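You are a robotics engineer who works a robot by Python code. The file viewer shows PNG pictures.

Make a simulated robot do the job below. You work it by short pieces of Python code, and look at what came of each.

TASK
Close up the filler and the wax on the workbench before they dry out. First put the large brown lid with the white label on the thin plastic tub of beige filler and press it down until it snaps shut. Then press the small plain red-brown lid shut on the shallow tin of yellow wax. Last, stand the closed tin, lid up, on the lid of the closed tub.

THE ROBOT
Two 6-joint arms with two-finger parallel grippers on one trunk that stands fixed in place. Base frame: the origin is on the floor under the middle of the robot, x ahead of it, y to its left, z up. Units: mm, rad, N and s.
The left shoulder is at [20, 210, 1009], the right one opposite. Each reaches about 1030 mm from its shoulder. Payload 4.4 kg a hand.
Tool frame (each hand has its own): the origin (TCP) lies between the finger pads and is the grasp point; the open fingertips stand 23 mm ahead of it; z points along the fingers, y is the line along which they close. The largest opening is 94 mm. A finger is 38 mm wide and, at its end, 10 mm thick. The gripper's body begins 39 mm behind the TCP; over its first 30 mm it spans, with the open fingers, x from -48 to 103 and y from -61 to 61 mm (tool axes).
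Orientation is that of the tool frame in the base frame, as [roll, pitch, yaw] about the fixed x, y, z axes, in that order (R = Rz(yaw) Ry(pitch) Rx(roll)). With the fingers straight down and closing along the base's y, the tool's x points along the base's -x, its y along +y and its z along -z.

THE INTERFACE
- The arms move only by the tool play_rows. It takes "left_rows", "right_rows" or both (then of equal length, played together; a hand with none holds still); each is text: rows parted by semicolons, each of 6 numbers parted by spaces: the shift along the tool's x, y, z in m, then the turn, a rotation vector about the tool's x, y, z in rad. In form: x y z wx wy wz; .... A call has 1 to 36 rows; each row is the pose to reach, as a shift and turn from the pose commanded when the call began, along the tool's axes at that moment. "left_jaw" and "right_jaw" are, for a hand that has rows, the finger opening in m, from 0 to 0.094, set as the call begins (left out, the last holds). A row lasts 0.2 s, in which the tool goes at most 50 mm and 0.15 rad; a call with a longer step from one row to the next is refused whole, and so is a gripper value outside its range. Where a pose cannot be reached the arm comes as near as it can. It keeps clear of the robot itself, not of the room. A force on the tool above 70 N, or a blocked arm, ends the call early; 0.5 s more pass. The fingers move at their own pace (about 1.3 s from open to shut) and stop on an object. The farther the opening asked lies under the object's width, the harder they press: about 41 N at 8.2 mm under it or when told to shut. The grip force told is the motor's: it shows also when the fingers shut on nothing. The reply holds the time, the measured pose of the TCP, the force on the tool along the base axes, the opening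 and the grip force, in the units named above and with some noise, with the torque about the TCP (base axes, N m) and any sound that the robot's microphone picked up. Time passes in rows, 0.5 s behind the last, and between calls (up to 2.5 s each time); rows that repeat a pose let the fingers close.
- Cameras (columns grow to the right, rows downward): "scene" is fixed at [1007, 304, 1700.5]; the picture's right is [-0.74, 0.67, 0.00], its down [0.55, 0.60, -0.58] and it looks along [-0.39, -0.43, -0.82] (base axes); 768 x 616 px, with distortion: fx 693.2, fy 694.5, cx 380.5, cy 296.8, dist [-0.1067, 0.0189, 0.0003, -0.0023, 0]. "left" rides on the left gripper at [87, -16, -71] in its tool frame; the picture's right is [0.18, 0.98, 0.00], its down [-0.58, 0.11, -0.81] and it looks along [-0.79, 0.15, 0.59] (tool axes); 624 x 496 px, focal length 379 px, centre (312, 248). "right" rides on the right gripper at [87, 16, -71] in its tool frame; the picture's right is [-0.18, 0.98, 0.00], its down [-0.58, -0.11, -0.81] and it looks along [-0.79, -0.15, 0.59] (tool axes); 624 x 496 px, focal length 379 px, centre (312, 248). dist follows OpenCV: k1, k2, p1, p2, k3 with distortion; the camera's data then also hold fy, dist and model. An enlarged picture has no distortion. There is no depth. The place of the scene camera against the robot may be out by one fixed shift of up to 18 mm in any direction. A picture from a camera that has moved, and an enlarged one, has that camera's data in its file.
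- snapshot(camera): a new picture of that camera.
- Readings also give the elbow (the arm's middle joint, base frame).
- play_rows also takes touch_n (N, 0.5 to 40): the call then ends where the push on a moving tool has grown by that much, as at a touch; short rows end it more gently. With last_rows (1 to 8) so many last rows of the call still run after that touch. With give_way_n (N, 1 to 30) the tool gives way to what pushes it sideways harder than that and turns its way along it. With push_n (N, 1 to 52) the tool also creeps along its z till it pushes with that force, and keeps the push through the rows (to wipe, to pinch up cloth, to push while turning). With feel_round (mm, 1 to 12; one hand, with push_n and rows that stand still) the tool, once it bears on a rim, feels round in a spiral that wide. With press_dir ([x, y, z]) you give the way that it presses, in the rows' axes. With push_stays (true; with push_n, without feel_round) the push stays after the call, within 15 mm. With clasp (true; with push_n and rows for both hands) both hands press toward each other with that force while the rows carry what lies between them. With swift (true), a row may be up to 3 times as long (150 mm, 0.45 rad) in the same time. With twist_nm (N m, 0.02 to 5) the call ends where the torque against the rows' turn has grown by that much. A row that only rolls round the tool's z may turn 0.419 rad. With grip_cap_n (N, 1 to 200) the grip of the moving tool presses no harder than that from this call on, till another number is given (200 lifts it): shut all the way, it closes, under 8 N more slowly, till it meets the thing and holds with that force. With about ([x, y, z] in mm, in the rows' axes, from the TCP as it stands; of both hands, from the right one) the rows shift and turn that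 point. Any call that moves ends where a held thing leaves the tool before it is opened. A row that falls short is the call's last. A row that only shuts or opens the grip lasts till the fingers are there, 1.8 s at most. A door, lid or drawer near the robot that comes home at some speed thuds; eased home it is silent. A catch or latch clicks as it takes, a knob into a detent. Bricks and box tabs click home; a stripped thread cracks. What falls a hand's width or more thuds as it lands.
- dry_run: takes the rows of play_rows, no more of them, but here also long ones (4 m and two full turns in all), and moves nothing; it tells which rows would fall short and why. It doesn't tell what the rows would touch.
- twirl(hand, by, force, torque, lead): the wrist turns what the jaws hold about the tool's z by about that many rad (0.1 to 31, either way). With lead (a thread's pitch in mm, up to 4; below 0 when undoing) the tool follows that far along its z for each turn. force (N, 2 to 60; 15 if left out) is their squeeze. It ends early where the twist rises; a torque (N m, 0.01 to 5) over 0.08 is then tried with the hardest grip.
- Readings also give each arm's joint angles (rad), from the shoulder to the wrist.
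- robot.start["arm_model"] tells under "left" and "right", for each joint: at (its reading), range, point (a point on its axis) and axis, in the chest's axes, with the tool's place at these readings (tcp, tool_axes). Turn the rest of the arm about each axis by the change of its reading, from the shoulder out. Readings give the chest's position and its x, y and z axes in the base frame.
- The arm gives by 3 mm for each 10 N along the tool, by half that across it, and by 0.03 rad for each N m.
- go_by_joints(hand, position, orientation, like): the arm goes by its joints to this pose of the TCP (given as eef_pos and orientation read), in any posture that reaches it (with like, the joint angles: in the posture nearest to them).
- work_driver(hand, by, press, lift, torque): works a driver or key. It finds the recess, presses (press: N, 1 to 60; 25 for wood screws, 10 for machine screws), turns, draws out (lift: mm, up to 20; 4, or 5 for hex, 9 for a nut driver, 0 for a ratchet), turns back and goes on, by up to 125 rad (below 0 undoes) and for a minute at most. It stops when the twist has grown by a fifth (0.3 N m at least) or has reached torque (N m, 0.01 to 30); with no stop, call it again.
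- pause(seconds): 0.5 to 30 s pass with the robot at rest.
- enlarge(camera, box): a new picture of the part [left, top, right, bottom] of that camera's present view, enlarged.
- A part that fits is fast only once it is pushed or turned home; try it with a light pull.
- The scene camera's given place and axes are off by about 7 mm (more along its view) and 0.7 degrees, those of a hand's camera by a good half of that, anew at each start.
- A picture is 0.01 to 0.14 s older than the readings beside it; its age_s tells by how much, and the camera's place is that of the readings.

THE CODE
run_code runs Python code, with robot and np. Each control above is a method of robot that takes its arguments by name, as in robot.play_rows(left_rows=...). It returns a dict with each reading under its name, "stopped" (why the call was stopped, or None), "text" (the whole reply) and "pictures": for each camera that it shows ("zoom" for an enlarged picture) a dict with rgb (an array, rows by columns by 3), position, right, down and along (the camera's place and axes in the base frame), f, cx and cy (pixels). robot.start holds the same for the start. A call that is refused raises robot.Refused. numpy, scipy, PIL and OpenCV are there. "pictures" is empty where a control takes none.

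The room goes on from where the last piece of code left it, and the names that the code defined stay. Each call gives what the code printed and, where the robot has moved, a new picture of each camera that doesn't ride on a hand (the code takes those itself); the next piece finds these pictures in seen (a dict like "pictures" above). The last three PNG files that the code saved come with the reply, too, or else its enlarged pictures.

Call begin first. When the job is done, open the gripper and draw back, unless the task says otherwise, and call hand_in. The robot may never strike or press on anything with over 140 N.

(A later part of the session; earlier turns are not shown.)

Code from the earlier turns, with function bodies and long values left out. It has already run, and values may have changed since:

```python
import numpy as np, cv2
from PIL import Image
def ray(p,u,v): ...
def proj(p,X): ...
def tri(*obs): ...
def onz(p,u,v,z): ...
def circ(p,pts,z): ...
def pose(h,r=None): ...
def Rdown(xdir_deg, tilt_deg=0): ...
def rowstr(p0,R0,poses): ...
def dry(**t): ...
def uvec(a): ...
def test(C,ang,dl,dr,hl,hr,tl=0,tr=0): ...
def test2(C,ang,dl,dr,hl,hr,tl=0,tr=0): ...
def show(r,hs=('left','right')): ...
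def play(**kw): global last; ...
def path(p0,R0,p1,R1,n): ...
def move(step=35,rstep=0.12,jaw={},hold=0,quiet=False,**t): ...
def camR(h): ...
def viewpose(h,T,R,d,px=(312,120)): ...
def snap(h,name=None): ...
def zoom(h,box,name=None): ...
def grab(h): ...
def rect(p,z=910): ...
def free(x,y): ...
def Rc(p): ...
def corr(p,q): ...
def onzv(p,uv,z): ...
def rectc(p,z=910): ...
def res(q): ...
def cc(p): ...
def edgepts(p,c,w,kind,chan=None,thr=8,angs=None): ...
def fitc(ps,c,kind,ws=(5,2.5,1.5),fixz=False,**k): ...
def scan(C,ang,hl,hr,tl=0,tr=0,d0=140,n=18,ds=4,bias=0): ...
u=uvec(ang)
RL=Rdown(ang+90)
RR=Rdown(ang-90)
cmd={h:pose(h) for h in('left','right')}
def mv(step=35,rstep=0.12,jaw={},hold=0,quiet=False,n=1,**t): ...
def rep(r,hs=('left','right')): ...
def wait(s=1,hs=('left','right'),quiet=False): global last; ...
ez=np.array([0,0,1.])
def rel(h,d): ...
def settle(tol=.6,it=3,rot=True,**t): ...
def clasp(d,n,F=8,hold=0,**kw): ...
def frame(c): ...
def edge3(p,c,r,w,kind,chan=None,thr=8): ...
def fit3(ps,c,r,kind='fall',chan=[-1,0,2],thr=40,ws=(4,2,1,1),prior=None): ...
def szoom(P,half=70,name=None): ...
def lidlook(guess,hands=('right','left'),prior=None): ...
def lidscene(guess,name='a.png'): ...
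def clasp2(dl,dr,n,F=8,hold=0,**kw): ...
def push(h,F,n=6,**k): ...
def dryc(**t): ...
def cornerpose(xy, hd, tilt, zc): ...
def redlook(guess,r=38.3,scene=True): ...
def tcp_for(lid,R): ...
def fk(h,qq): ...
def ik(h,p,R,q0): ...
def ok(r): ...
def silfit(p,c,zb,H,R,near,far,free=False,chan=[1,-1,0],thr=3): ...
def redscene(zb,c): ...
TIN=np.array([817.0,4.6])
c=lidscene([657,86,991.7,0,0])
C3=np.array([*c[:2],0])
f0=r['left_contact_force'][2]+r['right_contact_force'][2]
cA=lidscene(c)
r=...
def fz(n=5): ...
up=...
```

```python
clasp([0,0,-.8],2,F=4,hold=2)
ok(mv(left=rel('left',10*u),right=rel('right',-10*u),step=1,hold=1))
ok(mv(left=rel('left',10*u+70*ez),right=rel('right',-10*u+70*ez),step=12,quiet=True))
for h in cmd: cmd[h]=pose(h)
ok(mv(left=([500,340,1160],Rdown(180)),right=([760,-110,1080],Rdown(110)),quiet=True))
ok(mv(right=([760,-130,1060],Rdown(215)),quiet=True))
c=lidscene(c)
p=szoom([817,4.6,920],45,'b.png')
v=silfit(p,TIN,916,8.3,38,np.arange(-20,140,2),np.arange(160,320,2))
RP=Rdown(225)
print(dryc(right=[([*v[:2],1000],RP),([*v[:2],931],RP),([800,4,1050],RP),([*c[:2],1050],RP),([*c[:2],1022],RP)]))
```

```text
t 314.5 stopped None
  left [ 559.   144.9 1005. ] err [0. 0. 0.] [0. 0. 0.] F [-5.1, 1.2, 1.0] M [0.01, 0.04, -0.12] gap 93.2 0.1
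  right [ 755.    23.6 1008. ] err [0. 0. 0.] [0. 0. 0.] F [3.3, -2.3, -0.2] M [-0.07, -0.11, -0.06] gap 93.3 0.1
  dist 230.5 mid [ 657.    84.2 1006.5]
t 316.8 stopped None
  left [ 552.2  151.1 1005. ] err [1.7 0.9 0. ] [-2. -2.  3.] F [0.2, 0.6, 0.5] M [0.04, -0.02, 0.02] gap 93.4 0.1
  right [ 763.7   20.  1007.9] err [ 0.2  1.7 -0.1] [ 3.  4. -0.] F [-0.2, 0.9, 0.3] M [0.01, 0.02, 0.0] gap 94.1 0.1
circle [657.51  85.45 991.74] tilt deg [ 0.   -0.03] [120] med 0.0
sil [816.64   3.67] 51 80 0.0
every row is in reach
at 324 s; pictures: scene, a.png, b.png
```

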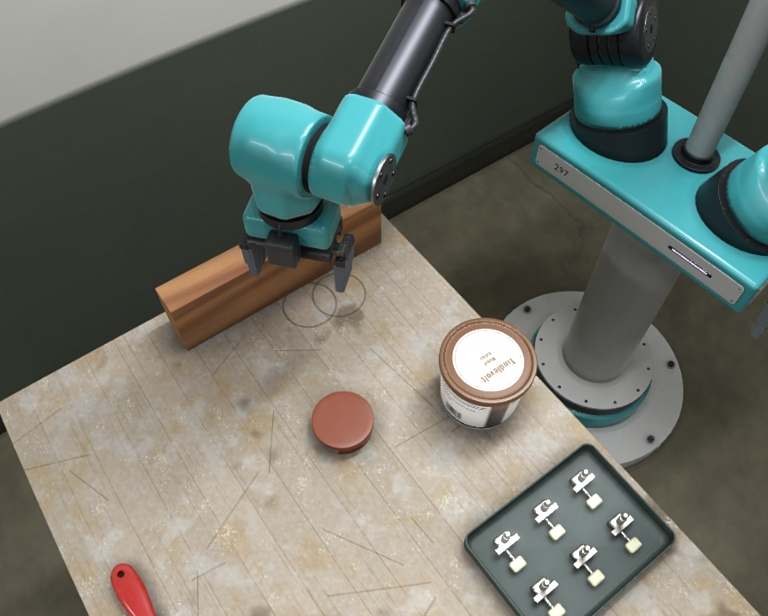

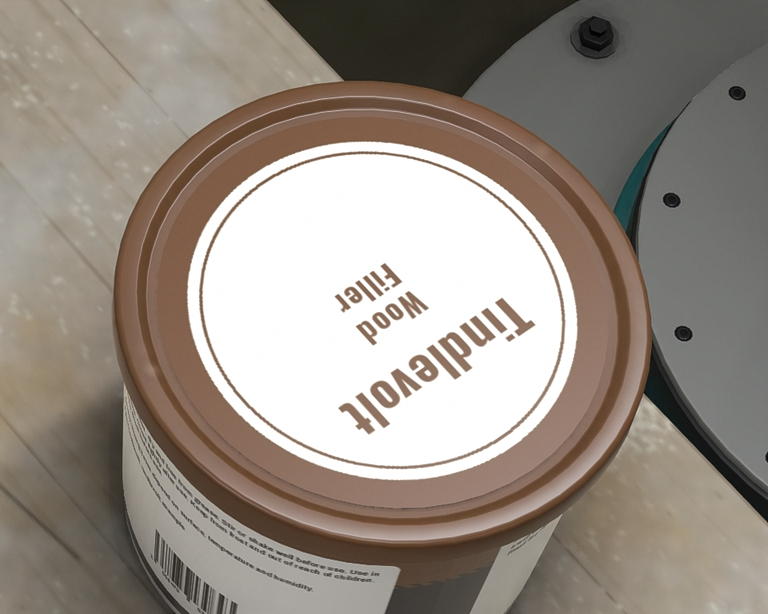

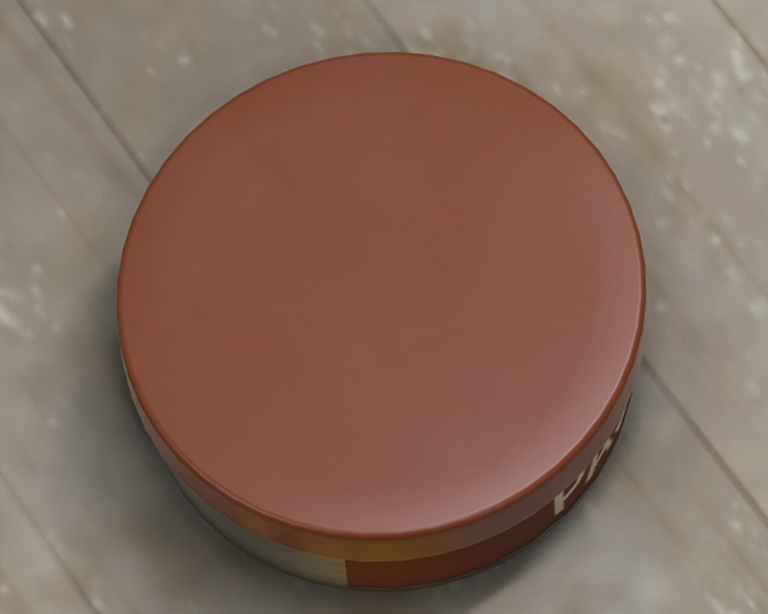

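```python
ok(mv(right=([*v[:2],1000],RP),step=15,hold=2))
ok(mv(right=([*v[:2],960],RP),step=8,hold=2))
snap('right','a.png')
ok(mv(right=([*v[:2],930],RP),step=4,touch_n=3))
ok(mv(right=rel('right',[0,0,0]),jaw=dict(right=0),grip_cap_n=22,hold=7))
za=snap('right')
ok(mv(right=rel('right',[0,0,12]),step=2,hold=2));wait(2,['right'])
zb_=snap('right')
Image.fromarray(np.hstack([za['rgb'],zb_['rgb']])).save('b.png')
```

```text
t 327.1 stopped None
  right [ 815.2    3.4 1002. ] err [-1.4 -0.3  2. ] [-4. -4.  1.] F [-0.1, -0.5, 0.0] M [0.02, -0.05, 0.02] gap 94.1 0.0
t 328.6 stopped None
  right [815.1   3.  961.4] err [-1.5 -0.7  1.4] [-4. -4.  1.] F [0.4, 0.2, -0.1] M [0.0, 0.03, -0.03] gap 94.1 0.0
t 330.6 stopped None
  right [817.8   3.4 931.2] err [ 1.2 -0.3  1.2] [-4. -4.  1.] F [0.5, -0.6, 0.9] M [0.04, -0.01, -0.02] gap 94.1 0.0
t 333.2 stopped None
  right [817.8   3.3 931.3] err [ 1.2 -0.4  1.3] [-4. -4.  1.] F [-0.2, 0.6, 0.1] M [-0.03, 0.02, -0.01] gap 76.8 19.6
t 334.9 stopped None
  right [816.4   4.2 943.5] err [-0.2  0.5  1.5] [-4. -4.  1.] F [0.9, 0.6, -1.6] M [0.01, 0.0, -0.03] gap 76.8 18.9
t 336.9 stopped None
  right [816.4   4.1 943.4] err [-0.2  0.4  1.4] [-4. -4.  1.] F [0.2, 0.9, -0.6] M [0.02, -0.01, -0.01] gap 76.8 19.5
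at 337 s; pictures: scene, a.png, b.png
```

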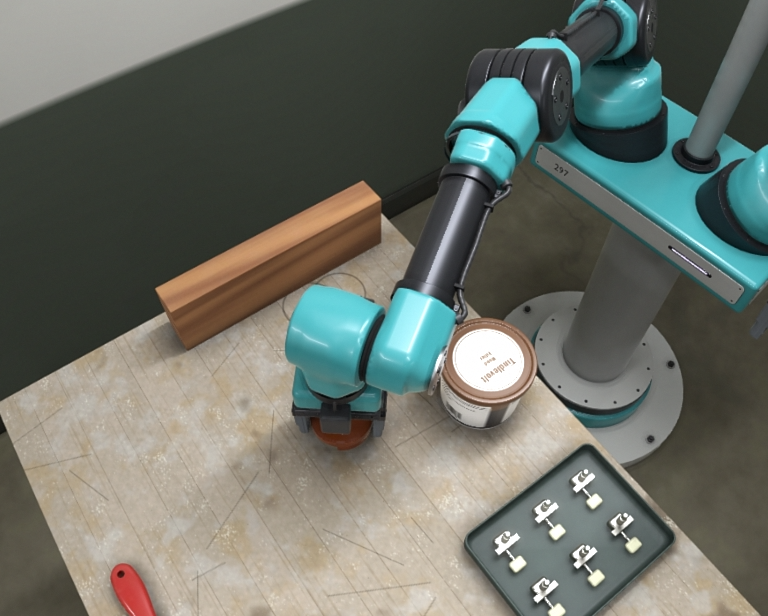

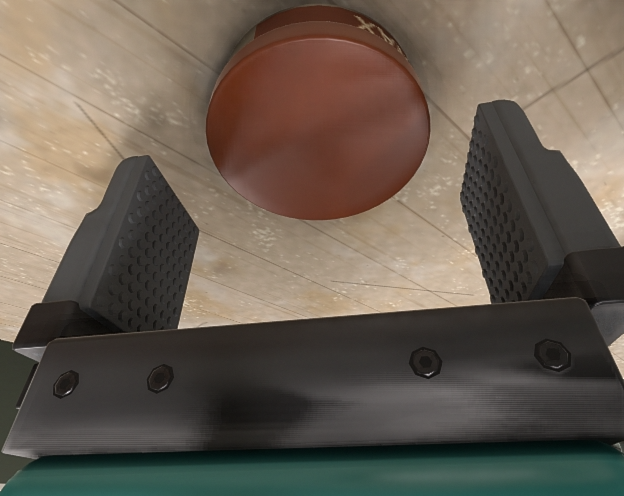

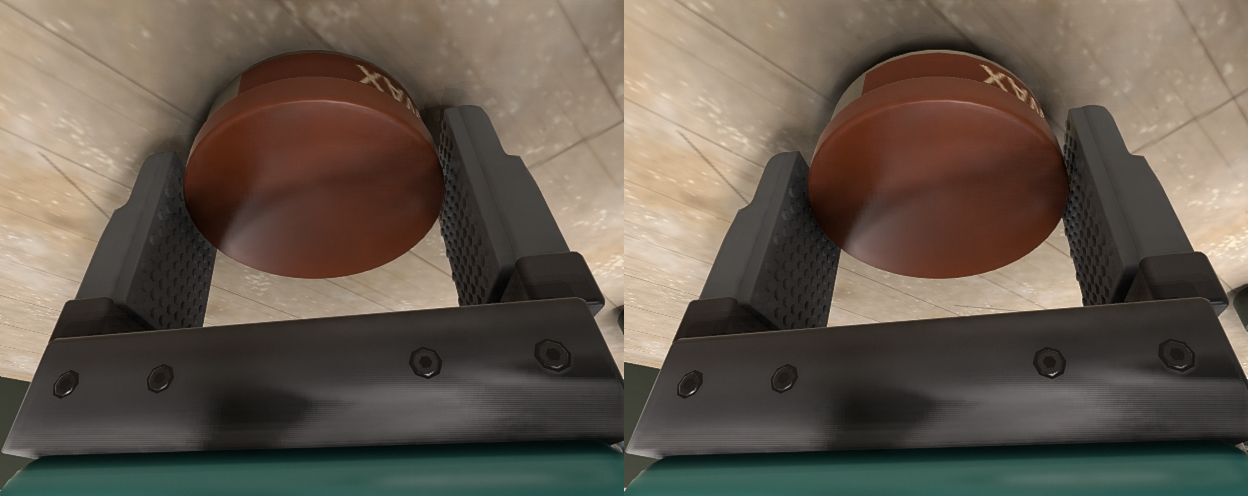

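```python
ok(mv(right=([*v[:2]+[-8,0],1042],RP),step=7,quiet=True))
ok(mv(right=([*c[:2],1042],RP),step=7,hold=2))
ok(mv(right=([*c[:2],1027],RP),step=3,touch_n=3))
snap('right','b.png')
r=mv(right=rel('right',[0,0,-9]),step=.6,touch_n=2.5)
wait(1,['right'])
szoom([*c[:2],1000],70,'a.png');
```

```text
t 345.7 stopped None
  right [ 656.3   84.2 1043.1] err [-1.2 -1.2  1.1] [-4. -4.  1.] F [-1.0, -0.9, -1.1] M [-0.02, -0.01, 0.0] gap 76.8 19.3
t 347.2 stopped None
  right [ 657.7   84.5 1027.1] err [ 0.2 -0.9  0.1] [-4. -4.  1.] F [0.4, 0.9, -0.9] M [0.01, -0.04, -0.01] gap 76.8 19.2
t 349.6 stopped stopped in row 9 (right hand): the force on the tool changed by as much as was asked; the commanded pose now lies on the row's line, as far along as the tool got
  right [ 657.6   83.9 1024.7] err [0. 0. 0.] [0. 0. 0.] F [0.0, 0.2, 0.0] M [0.01, 0.01, -0.02] gap 76.8 19.7
t 350.6 stopped None
  right [ 657.6   83.9 1024.7] err [0. 0. 0.] [0. 0. 0.] F [-0.3, 0.1, 0.6] M [-0.02, -0.01, 0.0] gap 76.8 19.4
at 351 s; pictures: scene, b.png, a.png
```

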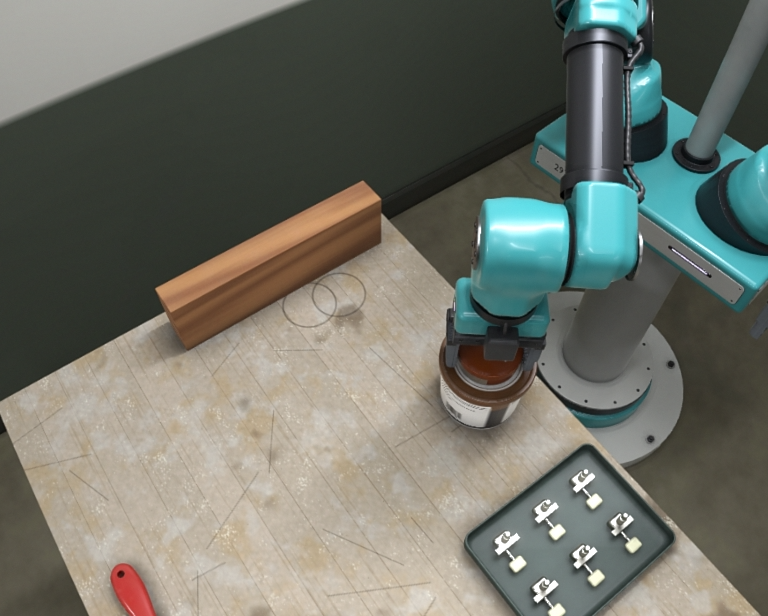

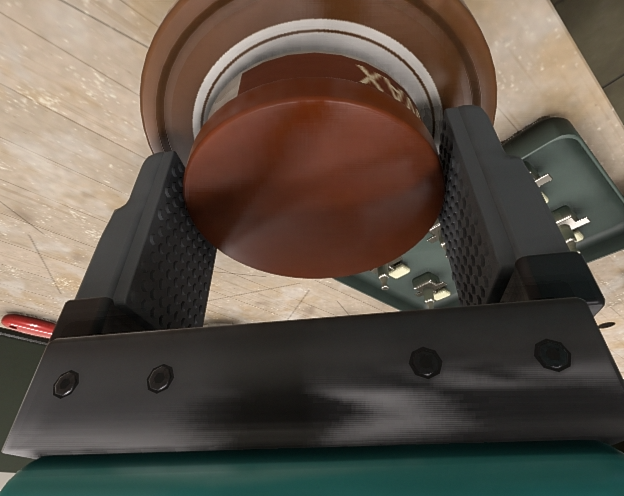

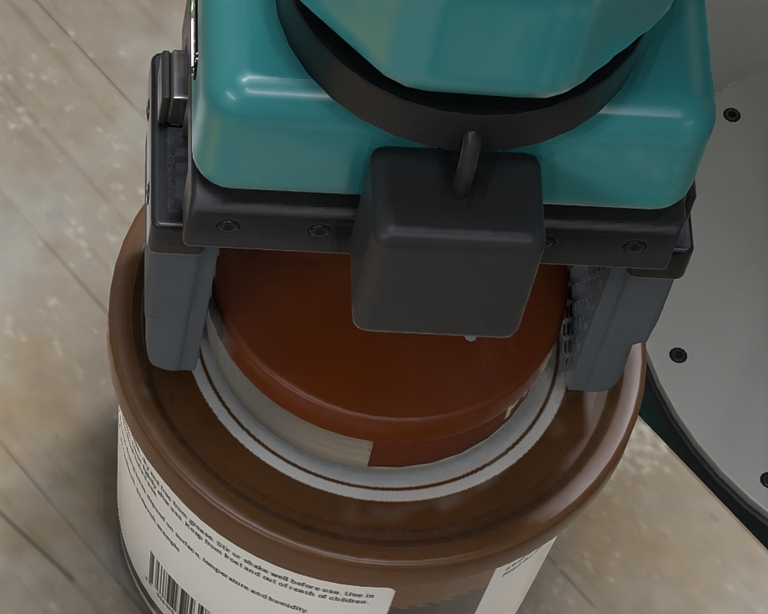

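```python
ok(mv(right=rel('right',[0,0,0]),jaw=dict(right=94),hold=5))
ok(mv(right=rel('right',[0,0,70]),step=7))
ok(mv(right=([600,-150,1130],Rdown(250,10)),step=20,hold=2))
snap('right','b.png')
ok(mv(right=([540,-280,1180],Rdown(200)),step=25,quiet=True))
wait(3)
p=szoom([*c[:2],985],75,'a.png')
vv=silfit(p,c[:2],916+92.3,8.3,38,np.arange(-30,110,2),np.arange(140,290,2))
print(c[:2])
```

```text
t 352.1 stopped None
  right [ 657.6   83.9 1024.7] err [0. 0. 0.] [0. 0. 0.] F [0.1, -0.1, -0.6] M [-0.02, -0.01, 0.02] gap 93.6 0.0
t 354.5 stopped None
  right [ 659.    84.6 1095.2] err [1.4 0.7 0.5] [1. 1. 0.] F [-0.8, -0.6, -0.3] M [0.02, 0.02, -0.02] gap 93.6 0.1
t 357.6 stopped None
  right [ 600.5 -150.2 1128.1] err [ 0.5 -0.2 -1.9] [ 4.  6. -3.] F [0.3, -0.1, 0.1] M [-0.02, 0.03, -0.01] gap 93.6 0.0
t 362.7 stopped None
  left [ 500.7  340.3 1158.7] err [ 0.7  0.3 -1.3] [ 4. -2.  2.] F [-0.4, 0.1, 0.1] M [-0.03, 0.02, 0.03] gap 93.4 0.0
  right [ 540.4 -278.8 1178.5] err [ 0.4  1.2 -1.5] [ 2.  2. -3.] F [-0.2, 0.0, -0.2] M [0.01, -0.01, 0.01] gap 93.6 0.0
sil [657.31  84.2 ] 61 75 0.0
[657.50527578  85.44814415]
at 363 s; pictures: scene, b.png, a.png
```

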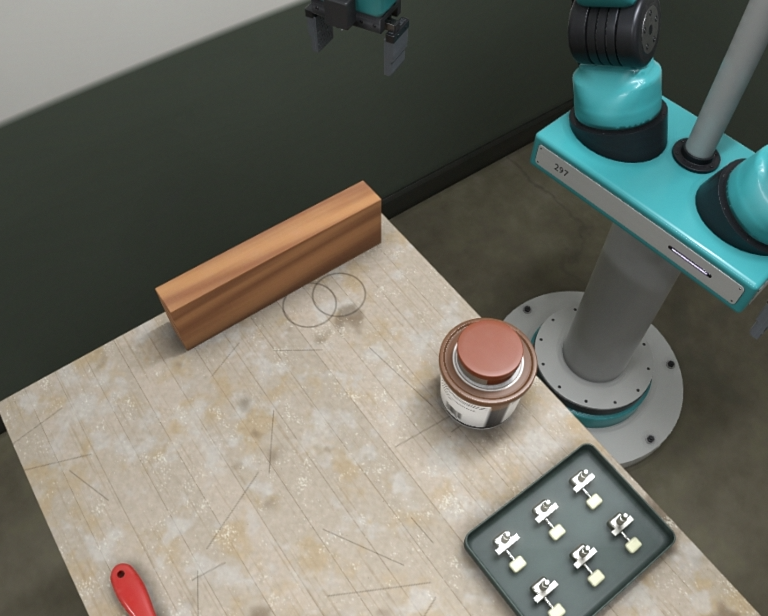

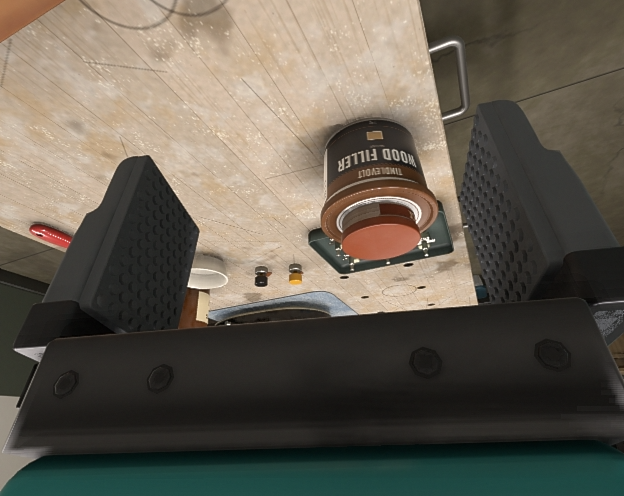

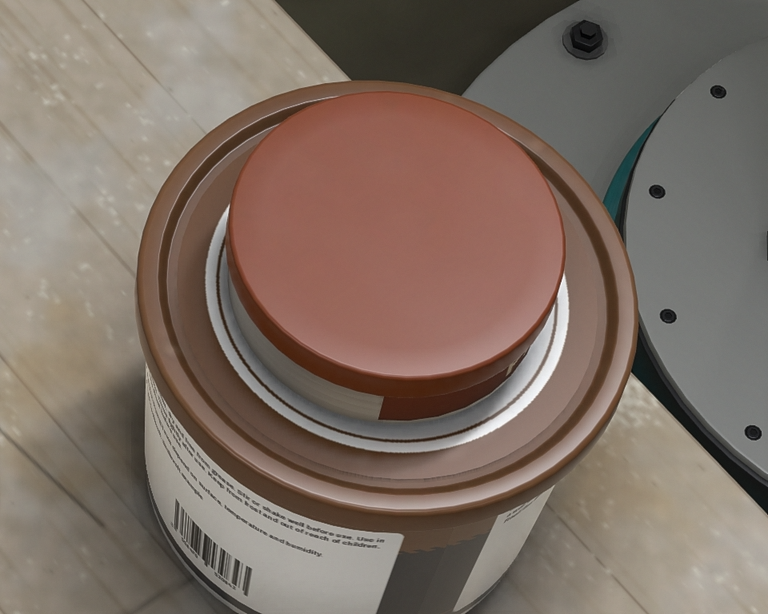

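Request:
hand_in()

```text
Handed in.
```

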